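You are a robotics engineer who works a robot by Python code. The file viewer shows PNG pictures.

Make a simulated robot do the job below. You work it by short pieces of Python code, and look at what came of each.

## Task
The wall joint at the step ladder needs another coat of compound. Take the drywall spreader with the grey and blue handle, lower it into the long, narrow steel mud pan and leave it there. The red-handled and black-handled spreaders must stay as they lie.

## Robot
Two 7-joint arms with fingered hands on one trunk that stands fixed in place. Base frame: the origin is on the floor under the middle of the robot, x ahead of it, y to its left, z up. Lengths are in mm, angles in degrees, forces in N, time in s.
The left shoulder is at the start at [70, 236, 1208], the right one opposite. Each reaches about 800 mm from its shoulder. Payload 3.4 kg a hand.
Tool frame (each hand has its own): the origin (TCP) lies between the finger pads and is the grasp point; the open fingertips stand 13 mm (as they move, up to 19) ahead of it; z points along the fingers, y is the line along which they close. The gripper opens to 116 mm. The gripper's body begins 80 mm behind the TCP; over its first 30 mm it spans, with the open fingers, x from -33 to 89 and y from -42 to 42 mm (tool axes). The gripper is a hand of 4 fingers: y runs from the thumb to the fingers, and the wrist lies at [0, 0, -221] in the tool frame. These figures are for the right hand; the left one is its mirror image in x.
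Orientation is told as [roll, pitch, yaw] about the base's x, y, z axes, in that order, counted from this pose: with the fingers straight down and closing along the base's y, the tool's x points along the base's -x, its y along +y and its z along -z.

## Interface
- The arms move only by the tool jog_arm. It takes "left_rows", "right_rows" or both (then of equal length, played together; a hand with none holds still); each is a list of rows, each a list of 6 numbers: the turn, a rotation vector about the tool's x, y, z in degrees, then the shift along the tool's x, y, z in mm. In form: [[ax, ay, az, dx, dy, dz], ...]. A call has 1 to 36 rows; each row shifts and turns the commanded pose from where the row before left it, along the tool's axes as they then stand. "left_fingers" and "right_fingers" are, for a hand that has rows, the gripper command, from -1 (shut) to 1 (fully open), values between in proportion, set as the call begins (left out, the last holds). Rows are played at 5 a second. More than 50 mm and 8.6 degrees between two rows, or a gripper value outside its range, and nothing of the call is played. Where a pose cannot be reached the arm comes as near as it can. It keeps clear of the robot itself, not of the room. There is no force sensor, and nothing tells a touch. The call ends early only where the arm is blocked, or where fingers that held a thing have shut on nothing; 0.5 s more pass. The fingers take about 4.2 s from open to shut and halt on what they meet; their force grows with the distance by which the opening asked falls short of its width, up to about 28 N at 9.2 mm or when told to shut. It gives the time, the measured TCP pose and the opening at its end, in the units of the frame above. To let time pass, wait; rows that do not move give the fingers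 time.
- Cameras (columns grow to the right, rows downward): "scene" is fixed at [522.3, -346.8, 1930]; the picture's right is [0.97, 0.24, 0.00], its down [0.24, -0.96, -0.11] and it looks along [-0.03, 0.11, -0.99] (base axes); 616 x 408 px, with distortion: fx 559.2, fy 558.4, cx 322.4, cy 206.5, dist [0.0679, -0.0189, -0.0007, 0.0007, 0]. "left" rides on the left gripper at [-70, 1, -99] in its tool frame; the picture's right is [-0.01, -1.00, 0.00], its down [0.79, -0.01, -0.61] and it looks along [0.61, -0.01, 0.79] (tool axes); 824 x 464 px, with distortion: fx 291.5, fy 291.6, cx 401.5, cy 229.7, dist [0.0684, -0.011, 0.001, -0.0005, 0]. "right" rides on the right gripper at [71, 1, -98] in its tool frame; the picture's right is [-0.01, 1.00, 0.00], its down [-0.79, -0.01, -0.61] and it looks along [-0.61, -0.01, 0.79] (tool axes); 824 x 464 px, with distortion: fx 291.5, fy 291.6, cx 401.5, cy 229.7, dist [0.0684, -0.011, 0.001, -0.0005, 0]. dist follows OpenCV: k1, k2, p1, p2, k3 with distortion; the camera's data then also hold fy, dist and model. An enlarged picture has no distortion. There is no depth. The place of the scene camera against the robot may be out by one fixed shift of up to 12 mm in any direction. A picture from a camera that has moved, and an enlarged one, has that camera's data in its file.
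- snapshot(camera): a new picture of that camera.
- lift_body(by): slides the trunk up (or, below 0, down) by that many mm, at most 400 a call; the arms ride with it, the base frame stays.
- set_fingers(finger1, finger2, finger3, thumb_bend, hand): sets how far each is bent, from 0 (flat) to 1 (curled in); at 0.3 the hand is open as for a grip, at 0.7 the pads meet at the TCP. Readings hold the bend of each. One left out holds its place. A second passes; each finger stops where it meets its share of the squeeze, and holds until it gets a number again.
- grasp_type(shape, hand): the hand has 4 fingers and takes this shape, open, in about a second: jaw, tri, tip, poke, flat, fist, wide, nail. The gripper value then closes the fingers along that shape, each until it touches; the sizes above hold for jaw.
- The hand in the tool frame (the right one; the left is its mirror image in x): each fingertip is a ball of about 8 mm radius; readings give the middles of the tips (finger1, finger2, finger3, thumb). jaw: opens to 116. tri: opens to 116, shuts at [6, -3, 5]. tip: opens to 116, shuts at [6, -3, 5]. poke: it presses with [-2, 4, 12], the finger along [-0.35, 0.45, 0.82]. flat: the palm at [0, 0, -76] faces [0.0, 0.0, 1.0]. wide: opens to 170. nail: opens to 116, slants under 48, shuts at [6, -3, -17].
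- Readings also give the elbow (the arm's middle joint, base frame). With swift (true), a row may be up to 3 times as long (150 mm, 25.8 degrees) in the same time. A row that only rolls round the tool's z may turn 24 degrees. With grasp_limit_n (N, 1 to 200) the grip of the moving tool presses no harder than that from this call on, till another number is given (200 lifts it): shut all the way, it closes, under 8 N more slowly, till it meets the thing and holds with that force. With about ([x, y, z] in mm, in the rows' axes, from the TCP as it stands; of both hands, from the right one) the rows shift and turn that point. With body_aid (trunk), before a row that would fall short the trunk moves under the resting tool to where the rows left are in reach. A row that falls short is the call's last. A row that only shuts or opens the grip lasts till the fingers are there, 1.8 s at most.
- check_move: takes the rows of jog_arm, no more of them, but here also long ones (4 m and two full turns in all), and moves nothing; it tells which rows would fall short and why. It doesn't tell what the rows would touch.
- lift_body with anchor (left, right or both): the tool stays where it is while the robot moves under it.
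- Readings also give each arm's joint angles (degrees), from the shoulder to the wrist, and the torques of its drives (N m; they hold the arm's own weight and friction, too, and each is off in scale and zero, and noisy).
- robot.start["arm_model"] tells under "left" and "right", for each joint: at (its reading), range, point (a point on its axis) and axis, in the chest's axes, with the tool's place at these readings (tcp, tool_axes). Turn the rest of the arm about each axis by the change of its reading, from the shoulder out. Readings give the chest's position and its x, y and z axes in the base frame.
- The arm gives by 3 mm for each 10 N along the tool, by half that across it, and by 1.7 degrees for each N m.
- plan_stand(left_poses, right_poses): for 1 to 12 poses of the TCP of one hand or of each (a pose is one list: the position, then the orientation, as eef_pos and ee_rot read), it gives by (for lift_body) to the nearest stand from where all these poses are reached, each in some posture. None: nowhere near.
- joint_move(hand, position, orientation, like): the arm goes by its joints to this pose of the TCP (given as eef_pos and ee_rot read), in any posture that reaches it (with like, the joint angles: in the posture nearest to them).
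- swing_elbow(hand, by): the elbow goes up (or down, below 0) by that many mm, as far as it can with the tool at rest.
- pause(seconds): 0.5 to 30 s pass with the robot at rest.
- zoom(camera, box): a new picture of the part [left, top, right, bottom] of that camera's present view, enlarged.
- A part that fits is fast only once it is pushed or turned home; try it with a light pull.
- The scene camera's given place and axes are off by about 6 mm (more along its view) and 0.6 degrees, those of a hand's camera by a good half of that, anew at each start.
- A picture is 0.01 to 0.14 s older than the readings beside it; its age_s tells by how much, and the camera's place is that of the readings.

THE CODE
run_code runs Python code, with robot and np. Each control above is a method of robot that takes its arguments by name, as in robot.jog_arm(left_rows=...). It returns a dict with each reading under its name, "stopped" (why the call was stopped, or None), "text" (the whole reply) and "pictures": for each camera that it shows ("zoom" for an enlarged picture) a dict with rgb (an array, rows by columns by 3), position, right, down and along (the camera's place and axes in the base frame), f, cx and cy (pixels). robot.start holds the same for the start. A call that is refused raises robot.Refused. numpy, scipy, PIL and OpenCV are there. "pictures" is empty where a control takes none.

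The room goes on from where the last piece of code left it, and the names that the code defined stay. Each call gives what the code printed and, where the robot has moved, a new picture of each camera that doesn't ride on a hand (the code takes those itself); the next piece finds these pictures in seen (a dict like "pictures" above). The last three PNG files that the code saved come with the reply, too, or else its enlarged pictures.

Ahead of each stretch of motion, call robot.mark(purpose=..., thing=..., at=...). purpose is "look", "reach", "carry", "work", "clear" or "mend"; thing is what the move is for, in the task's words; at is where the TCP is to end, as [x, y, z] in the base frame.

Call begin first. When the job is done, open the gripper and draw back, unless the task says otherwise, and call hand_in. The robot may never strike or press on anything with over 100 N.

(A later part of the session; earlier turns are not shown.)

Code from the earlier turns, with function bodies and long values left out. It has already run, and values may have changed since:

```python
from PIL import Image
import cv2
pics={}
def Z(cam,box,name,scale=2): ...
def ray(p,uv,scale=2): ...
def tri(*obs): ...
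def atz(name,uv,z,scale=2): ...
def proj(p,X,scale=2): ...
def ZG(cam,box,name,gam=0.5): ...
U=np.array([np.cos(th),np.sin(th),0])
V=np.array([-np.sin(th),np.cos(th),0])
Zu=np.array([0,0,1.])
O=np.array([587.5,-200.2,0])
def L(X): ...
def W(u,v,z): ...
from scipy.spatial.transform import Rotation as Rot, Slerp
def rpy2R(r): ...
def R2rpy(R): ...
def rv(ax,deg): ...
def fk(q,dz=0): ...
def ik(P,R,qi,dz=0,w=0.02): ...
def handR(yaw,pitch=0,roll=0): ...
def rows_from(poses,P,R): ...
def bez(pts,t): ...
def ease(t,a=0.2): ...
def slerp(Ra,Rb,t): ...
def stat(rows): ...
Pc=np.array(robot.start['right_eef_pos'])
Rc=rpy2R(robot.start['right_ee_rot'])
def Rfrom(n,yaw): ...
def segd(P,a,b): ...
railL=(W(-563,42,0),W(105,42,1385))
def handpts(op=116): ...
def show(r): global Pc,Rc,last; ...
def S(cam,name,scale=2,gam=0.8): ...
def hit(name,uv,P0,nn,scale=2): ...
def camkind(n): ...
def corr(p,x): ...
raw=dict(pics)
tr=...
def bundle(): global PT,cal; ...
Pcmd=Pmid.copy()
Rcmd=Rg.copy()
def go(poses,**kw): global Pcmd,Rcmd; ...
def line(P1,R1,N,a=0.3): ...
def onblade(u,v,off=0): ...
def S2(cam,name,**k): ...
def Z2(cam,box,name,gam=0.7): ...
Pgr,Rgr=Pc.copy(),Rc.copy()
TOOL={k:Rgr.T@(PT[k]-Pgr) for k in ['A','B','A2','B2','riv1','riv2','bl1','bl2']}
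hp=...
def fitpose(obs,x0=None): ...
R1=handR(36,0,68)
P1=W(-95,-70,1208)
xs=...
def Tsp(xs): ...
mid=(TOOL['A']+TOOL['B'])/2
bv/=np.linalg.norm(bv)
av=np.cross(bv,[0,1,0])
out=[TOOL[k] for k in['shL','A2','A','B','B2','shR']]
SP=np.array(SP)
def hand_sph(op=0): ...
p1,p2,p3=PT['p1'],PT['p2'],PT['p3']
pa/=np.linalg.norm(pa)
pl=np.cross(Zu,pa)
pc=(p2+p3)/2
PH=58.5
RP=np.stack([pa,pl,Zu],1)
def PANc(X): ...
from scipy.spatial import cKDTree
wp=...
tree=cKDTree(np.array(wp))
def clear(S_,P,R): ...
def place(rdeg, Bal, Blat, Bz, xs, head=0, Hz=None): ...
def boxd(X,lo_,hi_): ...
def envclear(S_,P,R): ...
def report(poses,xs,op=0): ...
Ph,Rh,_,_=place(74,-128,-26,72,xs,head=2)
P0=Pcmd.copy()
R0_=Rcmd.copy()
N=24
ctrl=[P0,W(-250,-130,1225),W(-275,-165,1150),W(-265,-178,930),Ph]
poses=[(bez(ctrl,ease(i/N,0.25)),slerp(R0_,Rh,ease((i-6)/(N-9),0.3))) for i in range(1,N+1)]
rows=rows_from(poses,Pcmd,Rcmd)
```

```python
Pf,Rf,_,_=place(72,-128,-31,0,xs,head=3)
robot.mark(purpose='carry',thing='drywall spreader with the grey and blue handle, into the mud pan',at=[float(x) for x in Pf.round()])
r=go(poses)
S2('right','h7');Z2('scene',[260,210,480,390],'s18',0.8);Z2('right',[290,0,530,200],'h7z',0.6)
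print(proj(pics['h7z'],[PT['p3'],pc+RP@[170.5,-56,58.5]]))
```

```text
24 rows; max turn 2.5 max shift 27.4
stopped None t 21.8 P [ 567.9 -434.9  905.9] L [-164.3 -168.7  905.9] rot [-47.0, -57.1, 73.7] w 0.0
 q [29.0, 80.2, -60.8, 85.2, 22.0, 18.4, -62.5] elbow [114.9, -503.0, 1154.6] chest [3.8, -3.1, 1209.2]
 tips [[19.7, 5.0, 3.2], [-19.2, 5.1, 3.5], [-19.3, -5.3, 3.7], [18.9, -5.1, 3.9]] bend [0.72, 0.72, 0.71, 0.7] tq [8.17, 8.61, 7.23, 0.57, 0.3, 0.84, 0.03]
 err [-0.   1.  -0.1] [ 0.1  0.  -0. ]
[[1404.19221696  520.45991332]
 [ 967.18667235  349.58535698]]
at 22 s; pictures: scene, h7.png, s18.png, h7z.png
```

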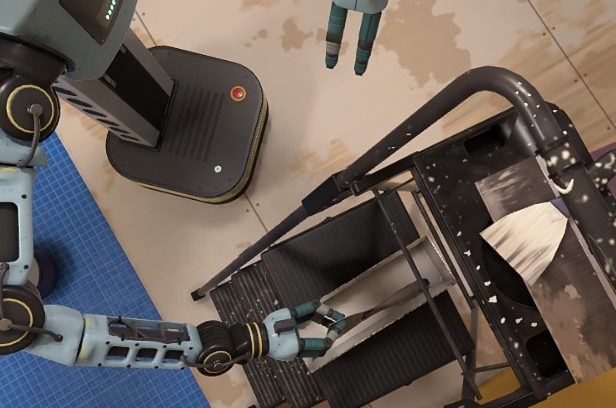

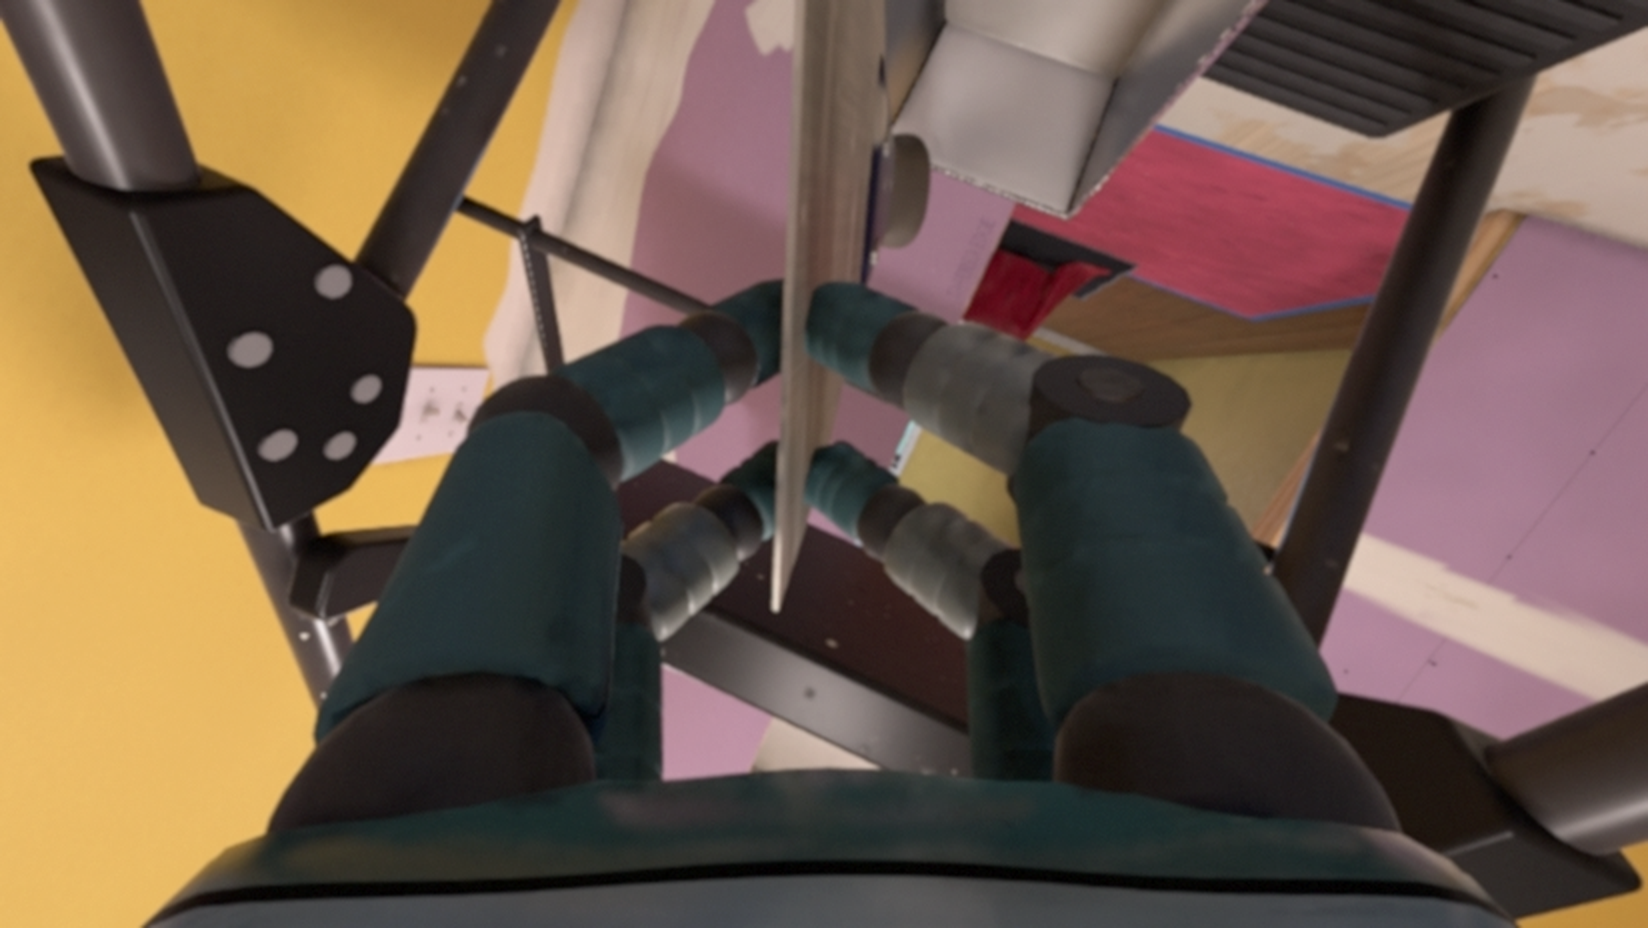

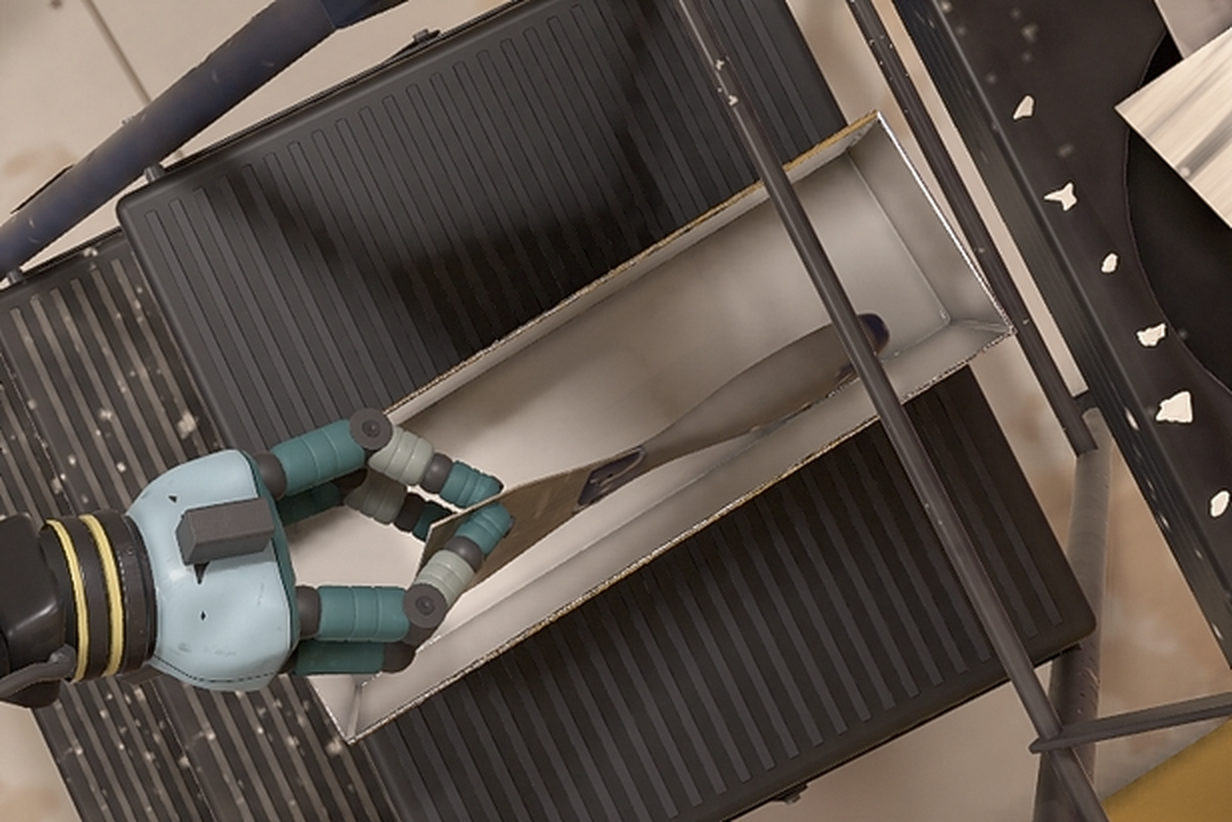

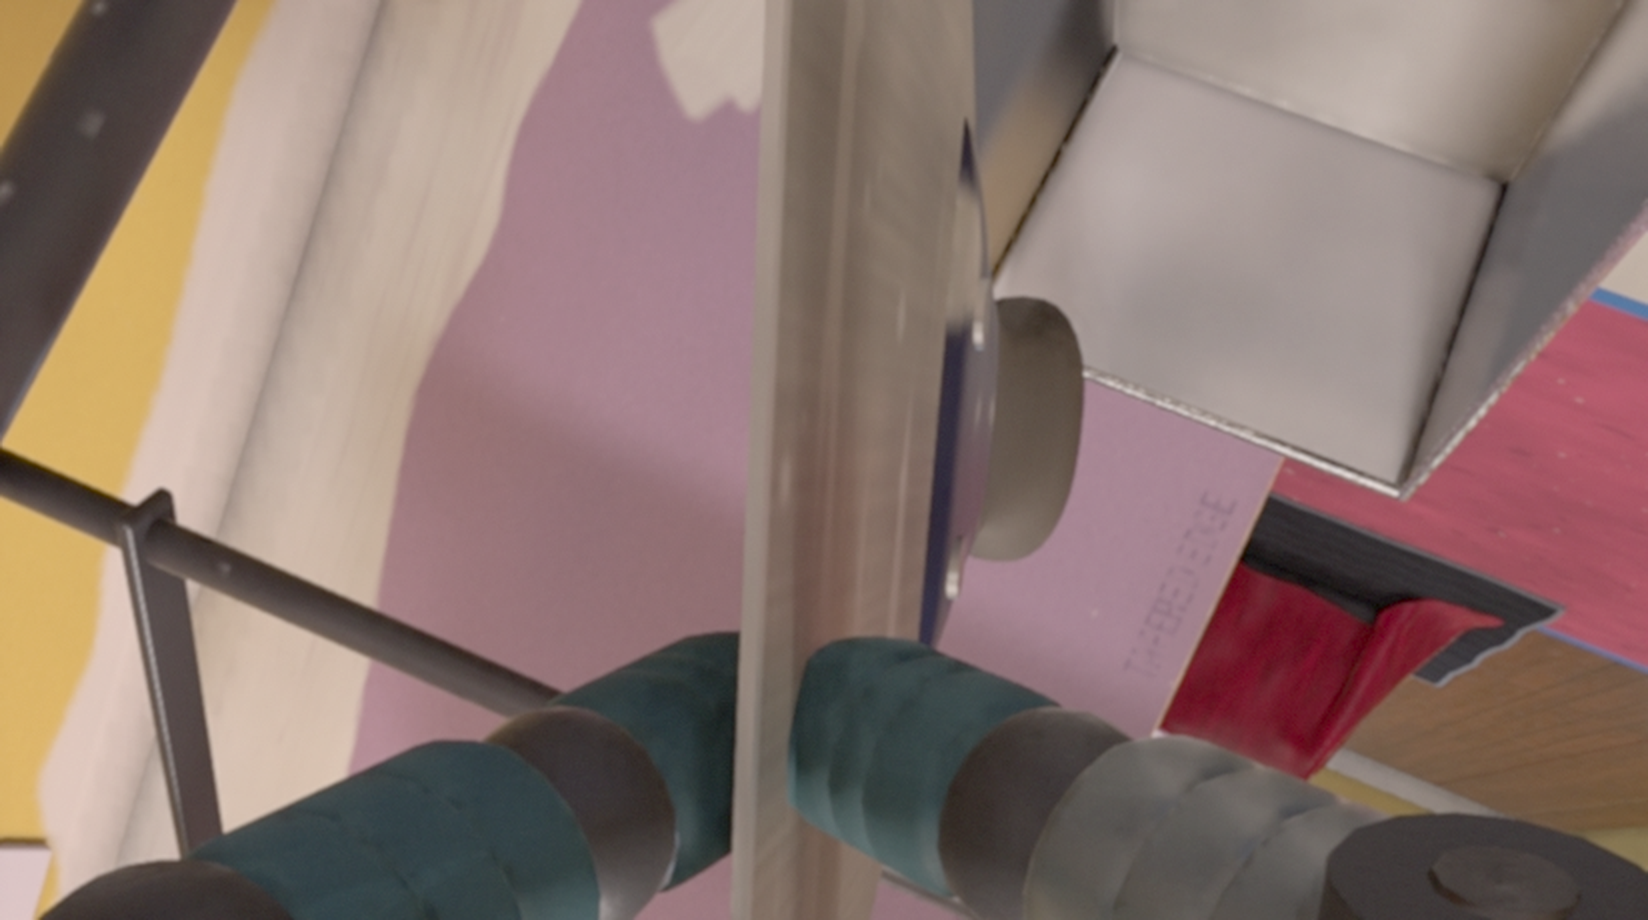

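```python
print(tri(('s2',(877,113)),('h7z',(1405,497))),tri(('s2',(949,321)),('h7z',(1117,48))),tri(('s2',(847,151)),('h7z',(1506,180))))
tr['p3'].append(('h7z',(1405,497)));tr['b4'].append(('h7z',(1117,48)));tr['b3']=[('s2',(847,151)),('h7z',(1506,180))]
tr['link']=[('s9',(356,697)),('r3',(765,297)),('h7z',(150,500))]
PTold=dict(PT)
bundle()
for n_ in raw: pics[n_]=corr(raw[n_],cal[camkind(n_)])
print([ (k,PANc(PT[k]).round(1)) for k in['p1','p2','p3','b2','b3','b4']])
print('A',PT['A']-PTold['A'],'B',PT['B']-PTold['B'])
TOOL['H']=mid+av*200
xs=fitpose([('s18','A',(432,524),2),('s18','bl1',(590,473),3),('s18','shL',(641,445),3),('h7','A',(776,610),8),('h7z','bl2',(967,120),10)])
def overlay(name,xs,out,extra=None):
    Rr,t=Tsp(xs);im=np.array(Image.open(name+'.png'));p=pics[name]
    X=(SP[:,:3]@Rr.T+t)@Rc.T+Pc
    for (x,y),Xi,rr in zip(proj(p,X),X,SP[:,3]):
        dd=(Xi-p['position'])@p['along']
        if dd>20 and abs(x)<5000 and abs(y)<5000: cv2.circle(im,(int(x),int(y)),max(1,int(rr*2*p['f']/dd)) if rr>1 else 2,(0,255,0),1)
    Image.fromarray(im).save(out)
overlay('s18',xs,'o1.png');overlay('h7z',xs,'o2.png')
```

```text
(array([ 710.1, -224.3,  782.5]), [1.1, 1.1]) (array([ 774.4, -304.4,  720.7]), [1.5, 1.5]) (array([ 711.3, -238.6,  718.5]), [1.7, 1.7])
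{'s': array([-5.1 ,  4.8 ,  0.92,  0.26,  0.27, -0.25]), 'r': array([-3.48,  4.68,  3.87, -0.04,  0.44,  0.14]), 'l': array([-0.65, -0.58,  0.28,  0.07, -0.12, -0.08])} cost 27.6 2.1
[('p1', array([-169.8,   55.1,   49.8])), ('p2', array([-169.1,  -58.3,   50.5])), ('p3', array([174.5,  55.2,  52.1])), ('b2', array([-158.2,  -47.7,   -9. ])), ('b3', array([165.8,  43.8, -12.9])), ('b4', array([164.1, -48.3, -11.4]))]
A [ 0.38920814  0.73467375 -0.32947716] B [ 1.42961359  0.6562905  -1.49341114]
fit [  1.1   0.    2.4 -14.    1.1   0.3] 1.0
at 22 s; pictures: o1.png, o2.png
```

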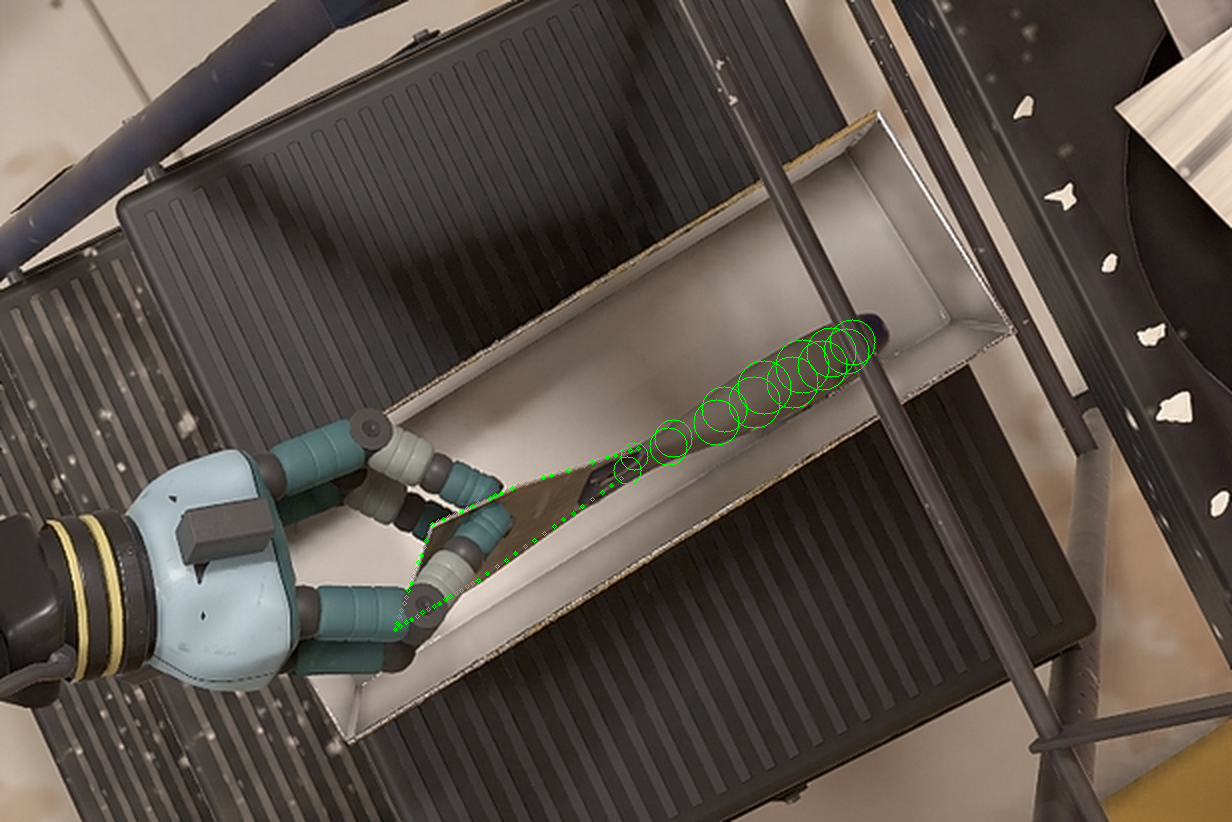

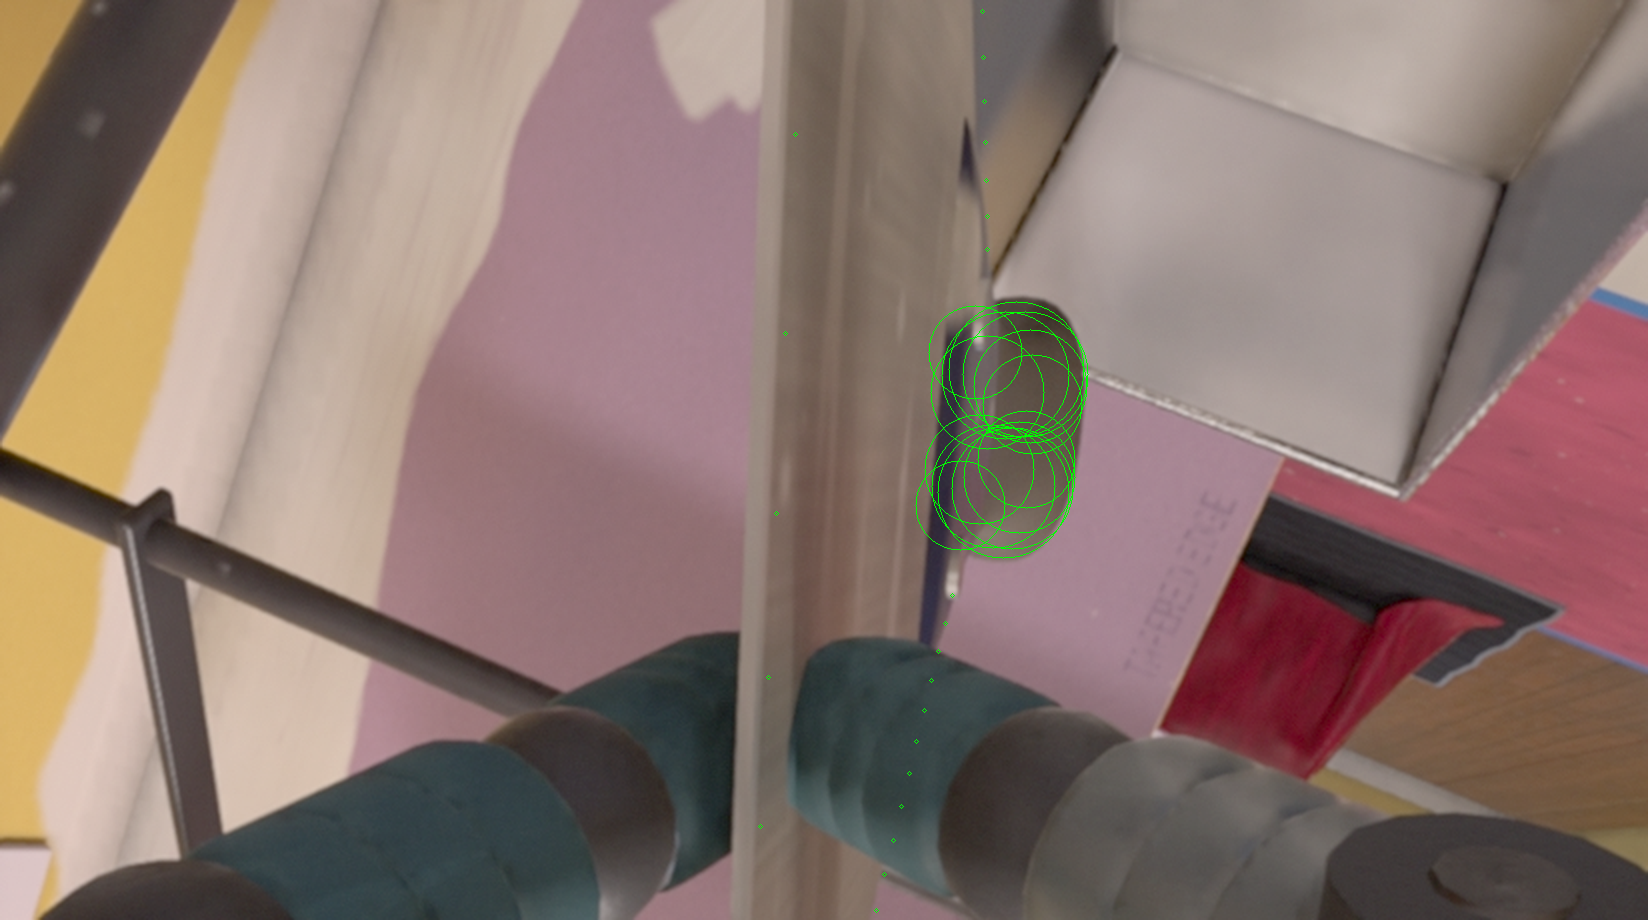

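```python
p1,p2,p3=PT['p1'],PT['p2'],PT['p3']
pa=(p3-p1)+(PT['b4']-PT['b2']);pa[2]=0;pa/=np.linalg.norm(pa);pl=np.cross(Zu,pa)
pc=(p2+p3)/2;pc[2]=718.5;PH=62;RP=np.stack([pa,pl,Zu],1)
wp=[]
for t in np.linspace(0,1,30):
    hl,hw=161+11*t,46+11*t
    wp+=[[x,s_*hw,PH*t] for x in np.arange(-hl,hl,2) for s_ in(-1,1)]+[[s_*hl,y,PH*t] for y in np.arange(-hw,hw,2) for s_ in(-1,1)]
tree=cKDTree(np.array(wp))
SP[-2:,:3]+=av*6
Pf,Rf,Ps,Rs=place(72,-128,-33,1,xs,head=2.5)
poses=line(Pf,Rf,11,0.35)
report(poses,xs)
print(PANc(TOOL['H']@Rs.T+Ps))
robot.mark(purpose='carry',thing='drywall spreader with the grey and blue handle, into the mud pan',at=[float(x) for x in Pf.round()])
r=go(poses)
S2('right','h8');Z2('scene',[260,210,480,390],'s19',0.8);Z2('right',[290,0,530,200],'h8z',0.6)
overlay('s19',xs,'o1.png');overlay('h8z',xs,'o2.png')
```

```text
[-165.  -169.6  904.5] sp pan 34 hand pan 83 [ 30.  79. -62.  83.  20.  19. -61.] 0
[-165.  -169.9  900.1] sp pan 31 hand pan 79 [ 30.  78. -62.  82.  20.  20. -61.] 0
[-165.1 -170.2  892.7] sp pan 28 hand pan 72 [ 30.  77. -62.  81.  20.  21. -62.] 0
[-165.3 -170.8  882.3] sp pan 25 hand pan 62 [ 29.  76. -62.  78.  20.  22. -63.] 0
[-165.4 -171.4  870.8] sp pan 23 hand pan 51 [ 29.  74. -62.  76.  19.  24. -64.] 0
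[-165.6 -172.   859.4] sp pan 22 hand pan 41 [ 29.  72. -63.  73.  19.  25. -64.] 0
[-165.8 -172.6  847.9] sp pan 19 hand pan 31 [ 29.  69. -63.  70.  18.  27. -65.] 0
[-165.9 -173.2  837.6] sp pan 16 hand pan 23 [ 29.  67. -63.  67.  18.  29. -65.] 0
[-166.  -173.5  830.1] sp pan 14 hand pan 19 [ 29.  66. -63.  64.  17.  30. -66.] 0
[-166.1 -173.8  825.7] sp pan 13 hand pan 15 [ 29.  65. -64.  63.  17.  31. -66.] 0
[-166.1 -173.9  824.2] sp pan 12 hand pan 14 [ 29.  65. -64.  62.  17.  31. -66.] 0
[ 84.31396575 -17.36373348  21.26676977]
11 rows; max turn 0.4 max shift 11.5
stopped None t 24.3 P [ 569.6 -439.3  824.7] L [-165.8 -173.2  824.7] rot [-49.1, -56.8, 78.4] w 0.0
 q [27.5, 65.6, -62.2, 64.3, 17.2, 30.0, -66.5] elbow [146.9, -476.5, 1093.2] chest [4.0, -3.1, 1209.2]
 tips [[19.7, 5.0, 3.2], [-19.2, 5.1, 3.5], [-19.3, -5.3, 3.7], [18.9, -5.1, 3.9]] bend [0.71, 0.72, 0.71, 0.7] tq [8.1, 8.6, 6.61, 0.9, 0.57, 0.76, -0.05]
 err [-0.2  0.7  0.5] [ 0.   0.2 -0. ]
at 25 s; pictures: scene, h8z.png, o1.png, o2.png
```

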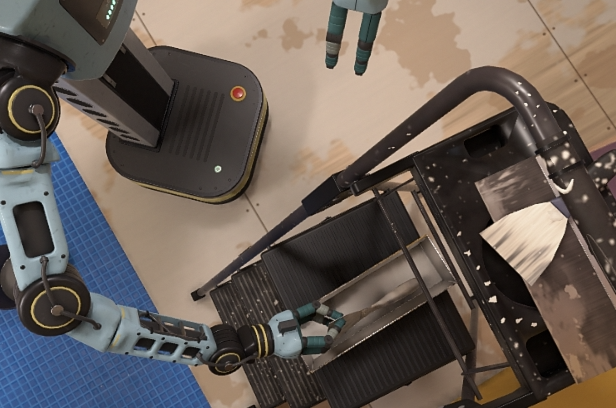

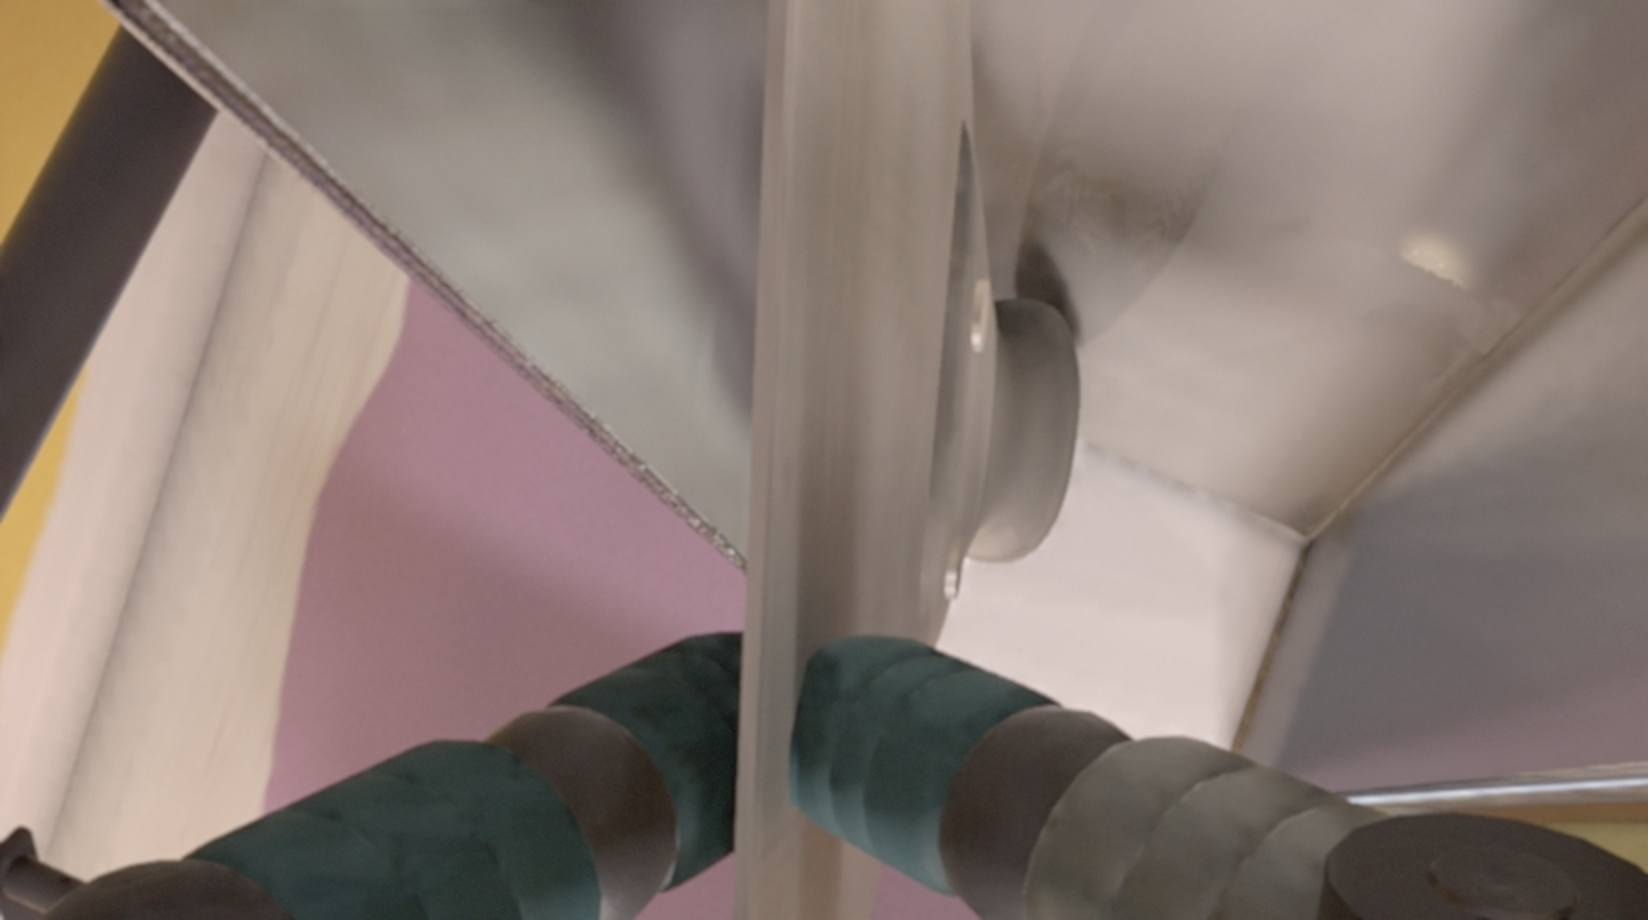

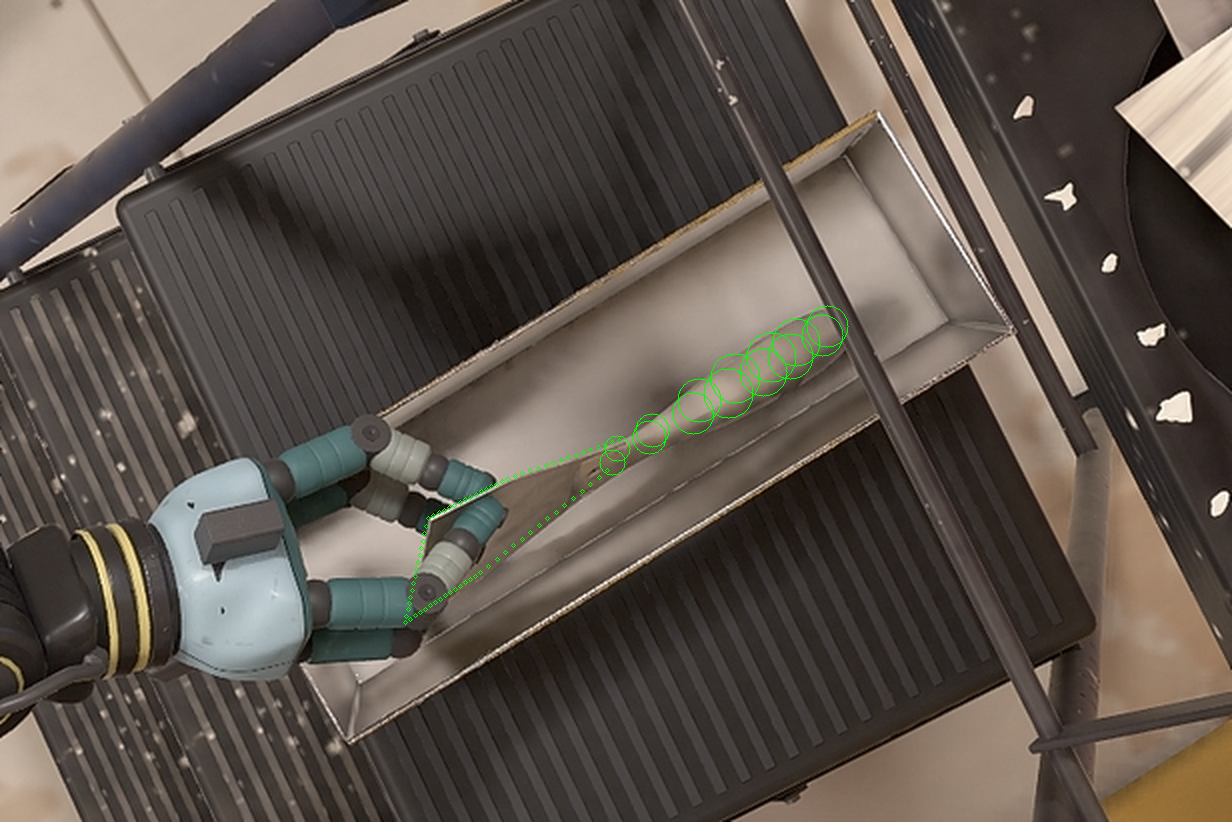

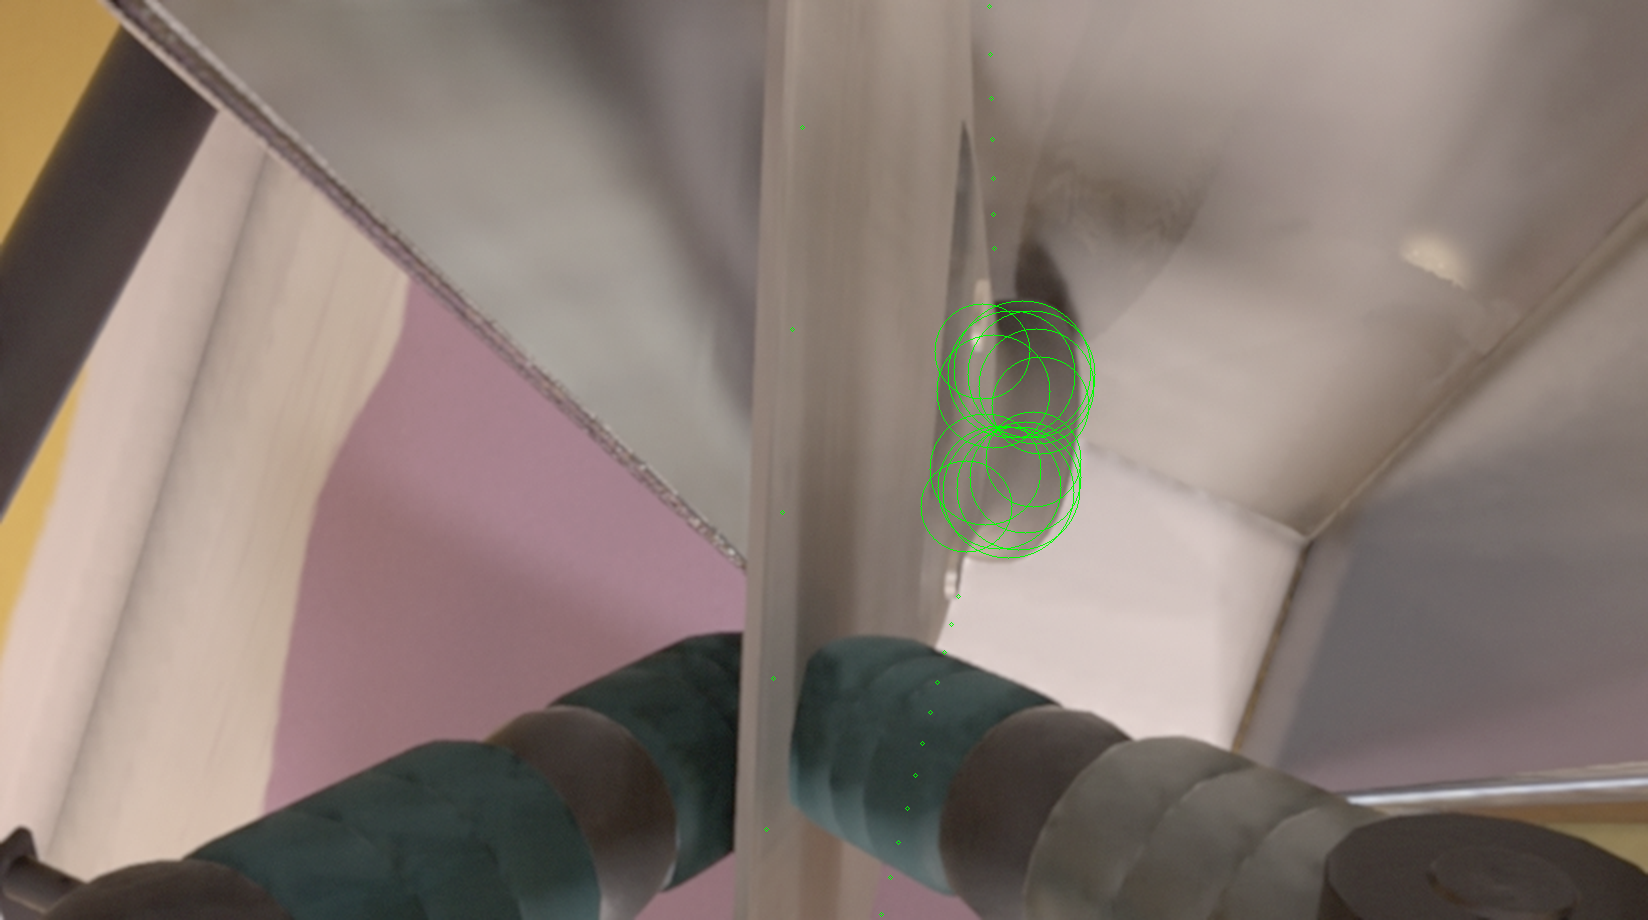

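```python
print(PANc(tri(('s2',(847,151)),('h8z',(1308,540)))[0]))
Rr,t=Tsp(xs);Rs0=Rc@Rr;Ps0=Pc+Rc@t
Bw=Rs0@TOOL['B']+Ps0;Hs=SP[-14:,:3]@Rs0.T+Ps0;i=(Hs[:,2]-SP[-14:,3]).argmin();Hw=Hs[i]
print('B',PANc(Bw),'H',PANc(Hw),SP[-14+i,3])
from matplotlib.path import Path
```

```text
[162.58719192  45.98836841   0.4       ]
B [-127.96853139  -32.30673369    1.64576999] H [105.42665316 -19.34841648  11.03181981] 10.0
Traceback (most recent call last):
  File "code27", line 6, in <module>
    from matplotlib.path import Path
ModuleNotFoundError: No module named 'matplotlib'
at 25 s; pictures: none, as the robot has not moved
```

```python
poly=np.array([o[[0,2]] for o in out],np.float32)
BL=np.array([[x,0,z] for x in np.arange(-32,120,1.5) for z in np.arange(-28,100,1.5) if cv2.pointPolygonTest(poly,(float(x),float(z)),False)>=0])
BLw=BL@Rs0.T+Ps0
def leaned(d): return (BLw-Bw)@rv(Hw-Bw,-d).T+Bw
dmax=next(d for d in np.arange(0,60,0.5) if tree.query(PANc(leaned(d)))[0].min()<1.2)
print('rim reached after',dmax,'deg')
def sim(poses,op):
    d=0;H=hand_sph(op);low=H[:,1]>0
    for P,R in poses:
        X=H[:,:3]@R.T+P
        while d<dmax and (cKDTree(leaned(d+0.5)).query(X[low])[0]-H[low,3]).min()>0.3: d+=0.5
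        up=(cKDTree(leaned(d)).query(X[~low])[0]-H[~low,3]).min();lw=(cKDTree(leaned(d)).query(X[low])[0]-H[low,3]).min()
        b=envclear(H,P,R)
        print(PANc(P).round(),'lean',d,'upper gap',round(up,1),'lower gap',round(lw,1),'pan',b['pan'],'rail',round(b['rail']),'hinge',round(b['hinge']))
P0=Pcmd.copy()
rel=[(P0+RP@np.array([5*s,84*s,-1.5-9*s**3]),Rcmd) for s in [ease(i/12,0.3) for i in range(0,13)]]
sim(rel,24)
```

```text
rim reached after 38.0 deg
[-83.   4. 104.] lean 5.0 upper gap 17.8 lower gap 0.9 pan 6.2 rail 128 hinge 161
[-83.   6. 104.] lean 5.5 upper gap 17.3 lower gap 1.1 pan 5.9 rail 126 hinge 160
[-83.  10. 104.] lean 7.5 upper gap 16.6 lower gap 0.6 pan 5.9 rail 122 hinge 157
[-82.  17. 104.] lean 10.5 upper gap 15.1 lower gap 0.4 pan 7.0 rail 115 hinge 152
[-82.  26. 104.] lean 14.0 upper gap 12.6 lower gap 0.8 pan 8.5 rail 106 hinge 145
[-81.  36. 104.] lean 19.0 upper gap 12.5 lower gap 0.6 pan 9.4 rail 96 hinge 138
[-81.  46. 103.] lean 27.0 upper gap 18.5 lower gap 0.6 pan 7.9 rail 86 hinge 133
[-80.  56. 102.] lean 30.5 upper gap 17.2 lower gap 1.1 pan 9.4 rail 77 hinge 127
[-79.  66. 101.] lean 34.0 upper gap 16.3 lower gap 1.1 pan 15.4 rail 67 hinge 123
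[-79.  76.  99.] lean 37.0 upper gap 15.0 lower gap 1.4 pan 19.7 rail 57 hinge 120
[-78.  83.  97.] lean 38.0 upper gap 11.6 lower gap 4.5 pan 17.4 rail 50 hinge 119
[-78.  87.  96.] lean 38.0 upper gap 8.3 lower gap 8.3 pan 16.8 rail 46 hinge 118
[-78.  88.  95.] lean 38.0 upper gap 7.1 lower gap 9.6 pan 16.8 rail 45 hinge 118
at 25 s; pictures: none, as the robot has not moved
```

```python
P0=Pcmd.copy()
Pend=P0+RP@np.array([4,80,-8])
robot.mark(purpose='clear',thing='drywall spreader with the grey and blue handle, in the mud pan',at=[float(x) for x in Pend.round()])
r=go([(P0+[0,0,-1.2],Rcmd)]*3,right_fingers=-0.6)
rel=[(P0+RP@np.array([4*s,80*s,-1.2-7*s**3]),Rcmd) for s in [ease(i/11,0.3) for i in range(1,12)]]
if r['stopped'] is None and r['right_grip_width']>12: r=go(rel)
S2('right','h9');Z2('scene',[260,210,480,390],'s20',0.8)
```

```text
3 rows; max turn 0.0 max shift 1.2
stopped None t 25.8 P [ 569.8 -439.1  822.7] L [-165.5 -173.2  822.7] rot [-49.4, -56.8, 78.5] w 24.5
 q [27.1, 65.2, -61.9, 63.9, 17.5, 30.3, -66.9] elbow [142.3, -475.6, 1090.5] chest [3.7, -2.9, 1209.2]
 tips [[18.9, 19.9, 4.5], [-19.1, 19.1, 4.0], [-19.0, -20.2, 3.7], [18.1, -20.3, 5.0]] bend [0.62, 0.62, 0.62, 0.62] tq [7.83, 8.14, 5.41, 0.4, 0.28, 0.61, -0.03]
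 err [-0.   0.9 -0.3] [ 0.2  0.1 -0.1]
11 rows; max turn 0.0 max shift 10.5
stopped None t 28.7 P [ 515.  -380.2  816.4] L [-170.4  -92.9  816.4] rot [-49.2, -56.8, 78.6] w 24.1
 q [3.8, 70.6, -44.9, 85.8, 36.0, 21.5, -90.5] elbow [97.7, -488.8, 1103.1] chest [3.4, -2.8, 1209.2]
 tips [[18.9, 19.9, 4.5], [-19.1, 19.1, 4.0], [-19.0, -20.2, 3.7], [18.1, -20.3, 5.0]] bend [0.62, 0.62, 0.62, 0.62] tq [5.08, 8.51, 5.81, 1.97, 0.19, 0.67, -0.07]
 err [-0.9  0.6  0.4] [-0.1  0.1 -0.1]
at 29 s; pictures: scene, h9.png, s20.png
```

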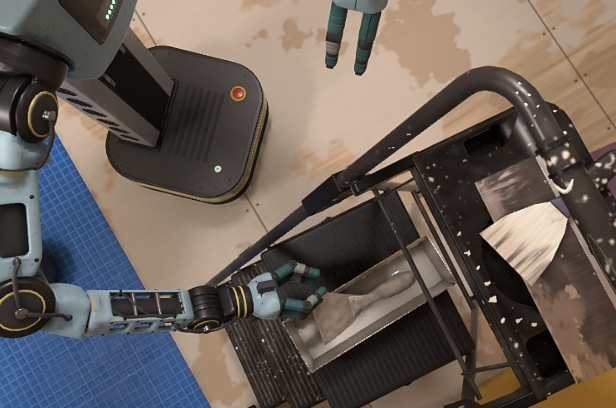

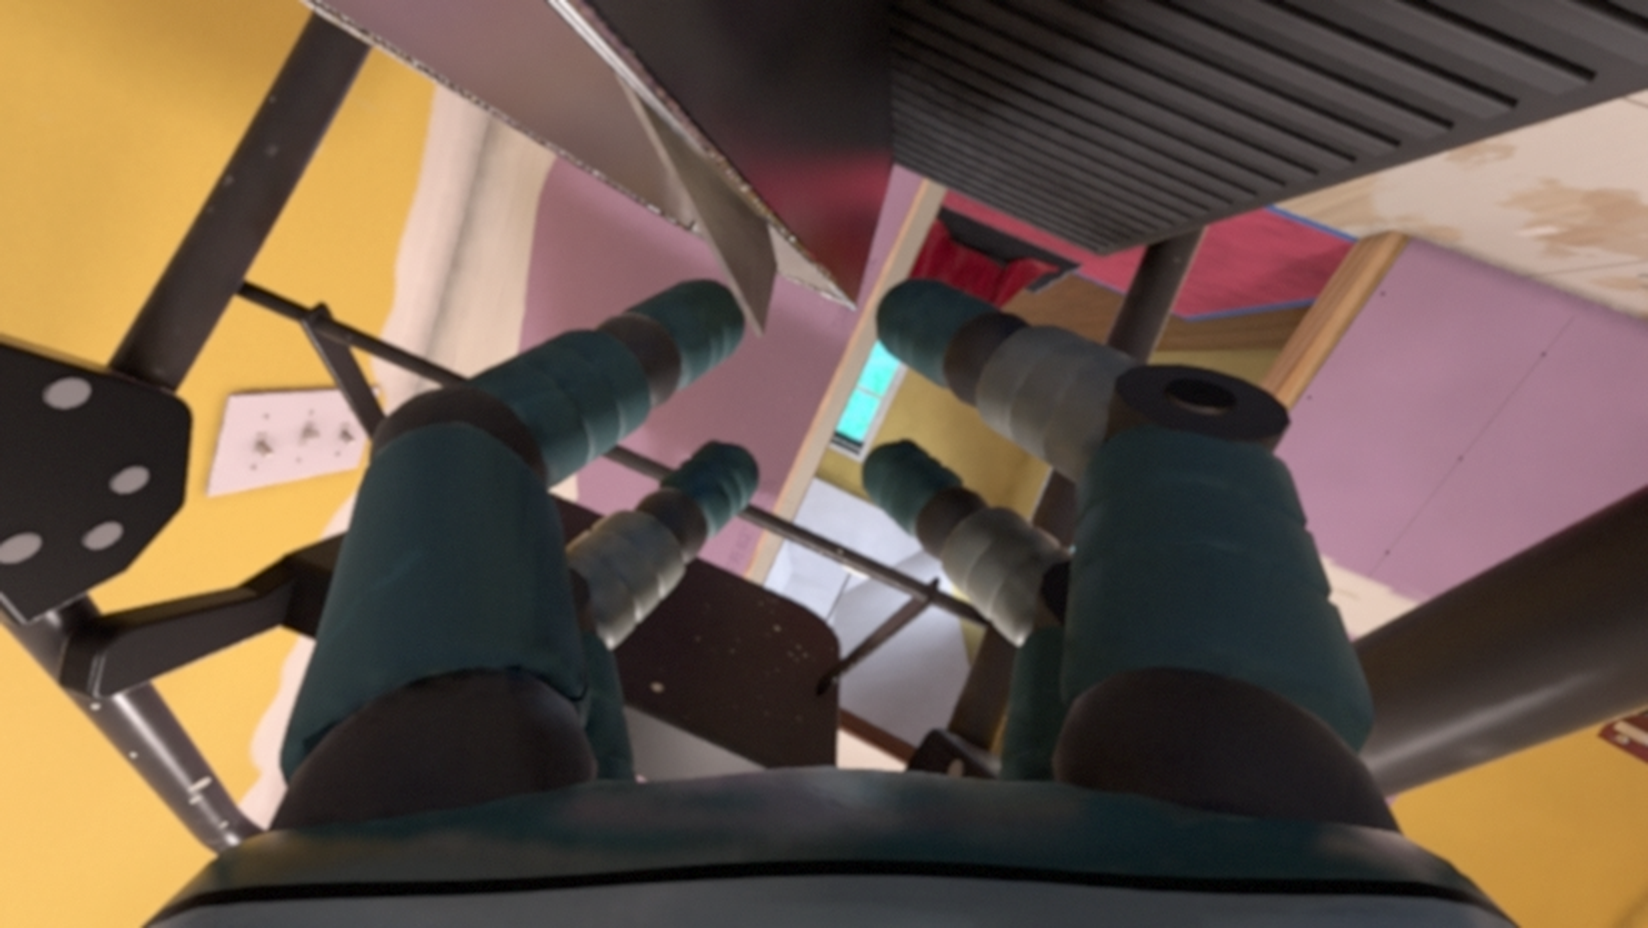

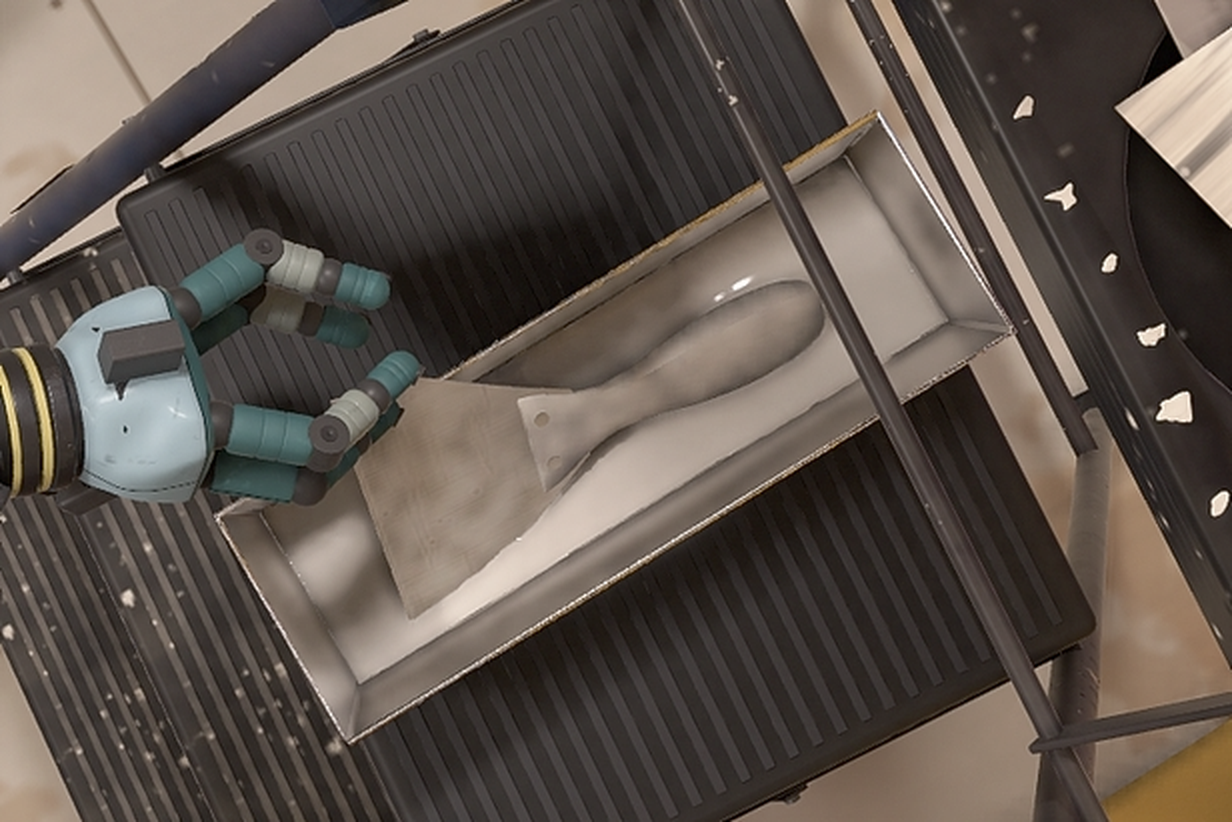

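```python
Pend=Pcmd-U*135-V*8+np.array([0,0,125.])
poses=line(Pend,Rcmd,14,0.25)
print(robot.check_move(right_rows=rows_from(poses,Pcmd,Rcmd))['text'])
print([{k:round(v) for k,v in envclear(hand_sph(min(116,24+5.6*(i+1))),P,R).items() if k in('pan','rail','hinge')} for i,(P,R) in enumerate(poses)])
robot.mark(purpose='clear',thing='drywall spreader with the grey and blue handle, in the mud pan',at=[float(x) for x in Pend.round()])
r=go(poses,right_fingers=1)
Z2('scene',[260,210,480,390],'s21',1.0);Z2('scene',[400,90,616,400],'s22',0.8);S2('right','h10')
```

```text
every row is in reach
right fingertips at the last pose, as now bent (base frame): [[408.0, -467.0, 916.0], [413.0, -447.0, 948.0], [432.0, -476.0, 964.0], [430.0, -496.0, 932.0]]
[{'rail': 48, 'hinge': 117, 'pan': 21}, {'rail': 49, 'hinge': 116, 'pan': 27}, {'rail': 53, 'hinge': 114, 'pan': 37}, {'rail': 61, 'hinge': 114, 'pan': 50}, {'rail': 72, 'hinge': 116, 'pan': 59}, {'rail': 84, 'hinge': 117, 'pan': 69}, {'rail': 97, 'hinge': 119, 'pan': 78}, {'rail': 107, 'hinge': 123, 'pan': 89}, {'rail': 117, 'hinge': 130, 'pan': 99}, {'rail': 129, 'hinge': 137, 'pan': 110}, {'rail': 140, 'hinge': 146, 'pan': 122}, {'rail': 149, 'hinge': 153, 'pan': 131}, {'rail': 153, 'hinge': 157, 'pan': 137}, {'rail': 153, 'hinge': 158, 'pan': 139}]
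14 rows; max turn 0.0 max shift 17.5
stopped None t 31.9 P [ 417. -473.  940.] L [-305.  -102.2  940. ] rot [-49.1, -56.8, 78.6] w 115.4
 q [-7.9, 113.1, -56.8, 103.4, 66.3, 50.8, -96.2] elbow [96.4, -495.7, 1290.8] chest [2.1, -2.0, 1210.3]
 tips [[19.7, 66.2, 4.6], [-18.5, 65.8, 4.3], [-19.5, -66.0, 4.5], [19.5, -66.3, 4.8]] bend [0.3, 0.3, 0.3, 0.29] tq [4.12, 10.81, 3.55, -1.56, 0.18, 0.86, 0.0]
 err [ 0.3 -0.2 -1. ] [-0.2  0.1 -0.1]
at 32 s; pictures: scene, s21.png, s22.png, h10.png
```

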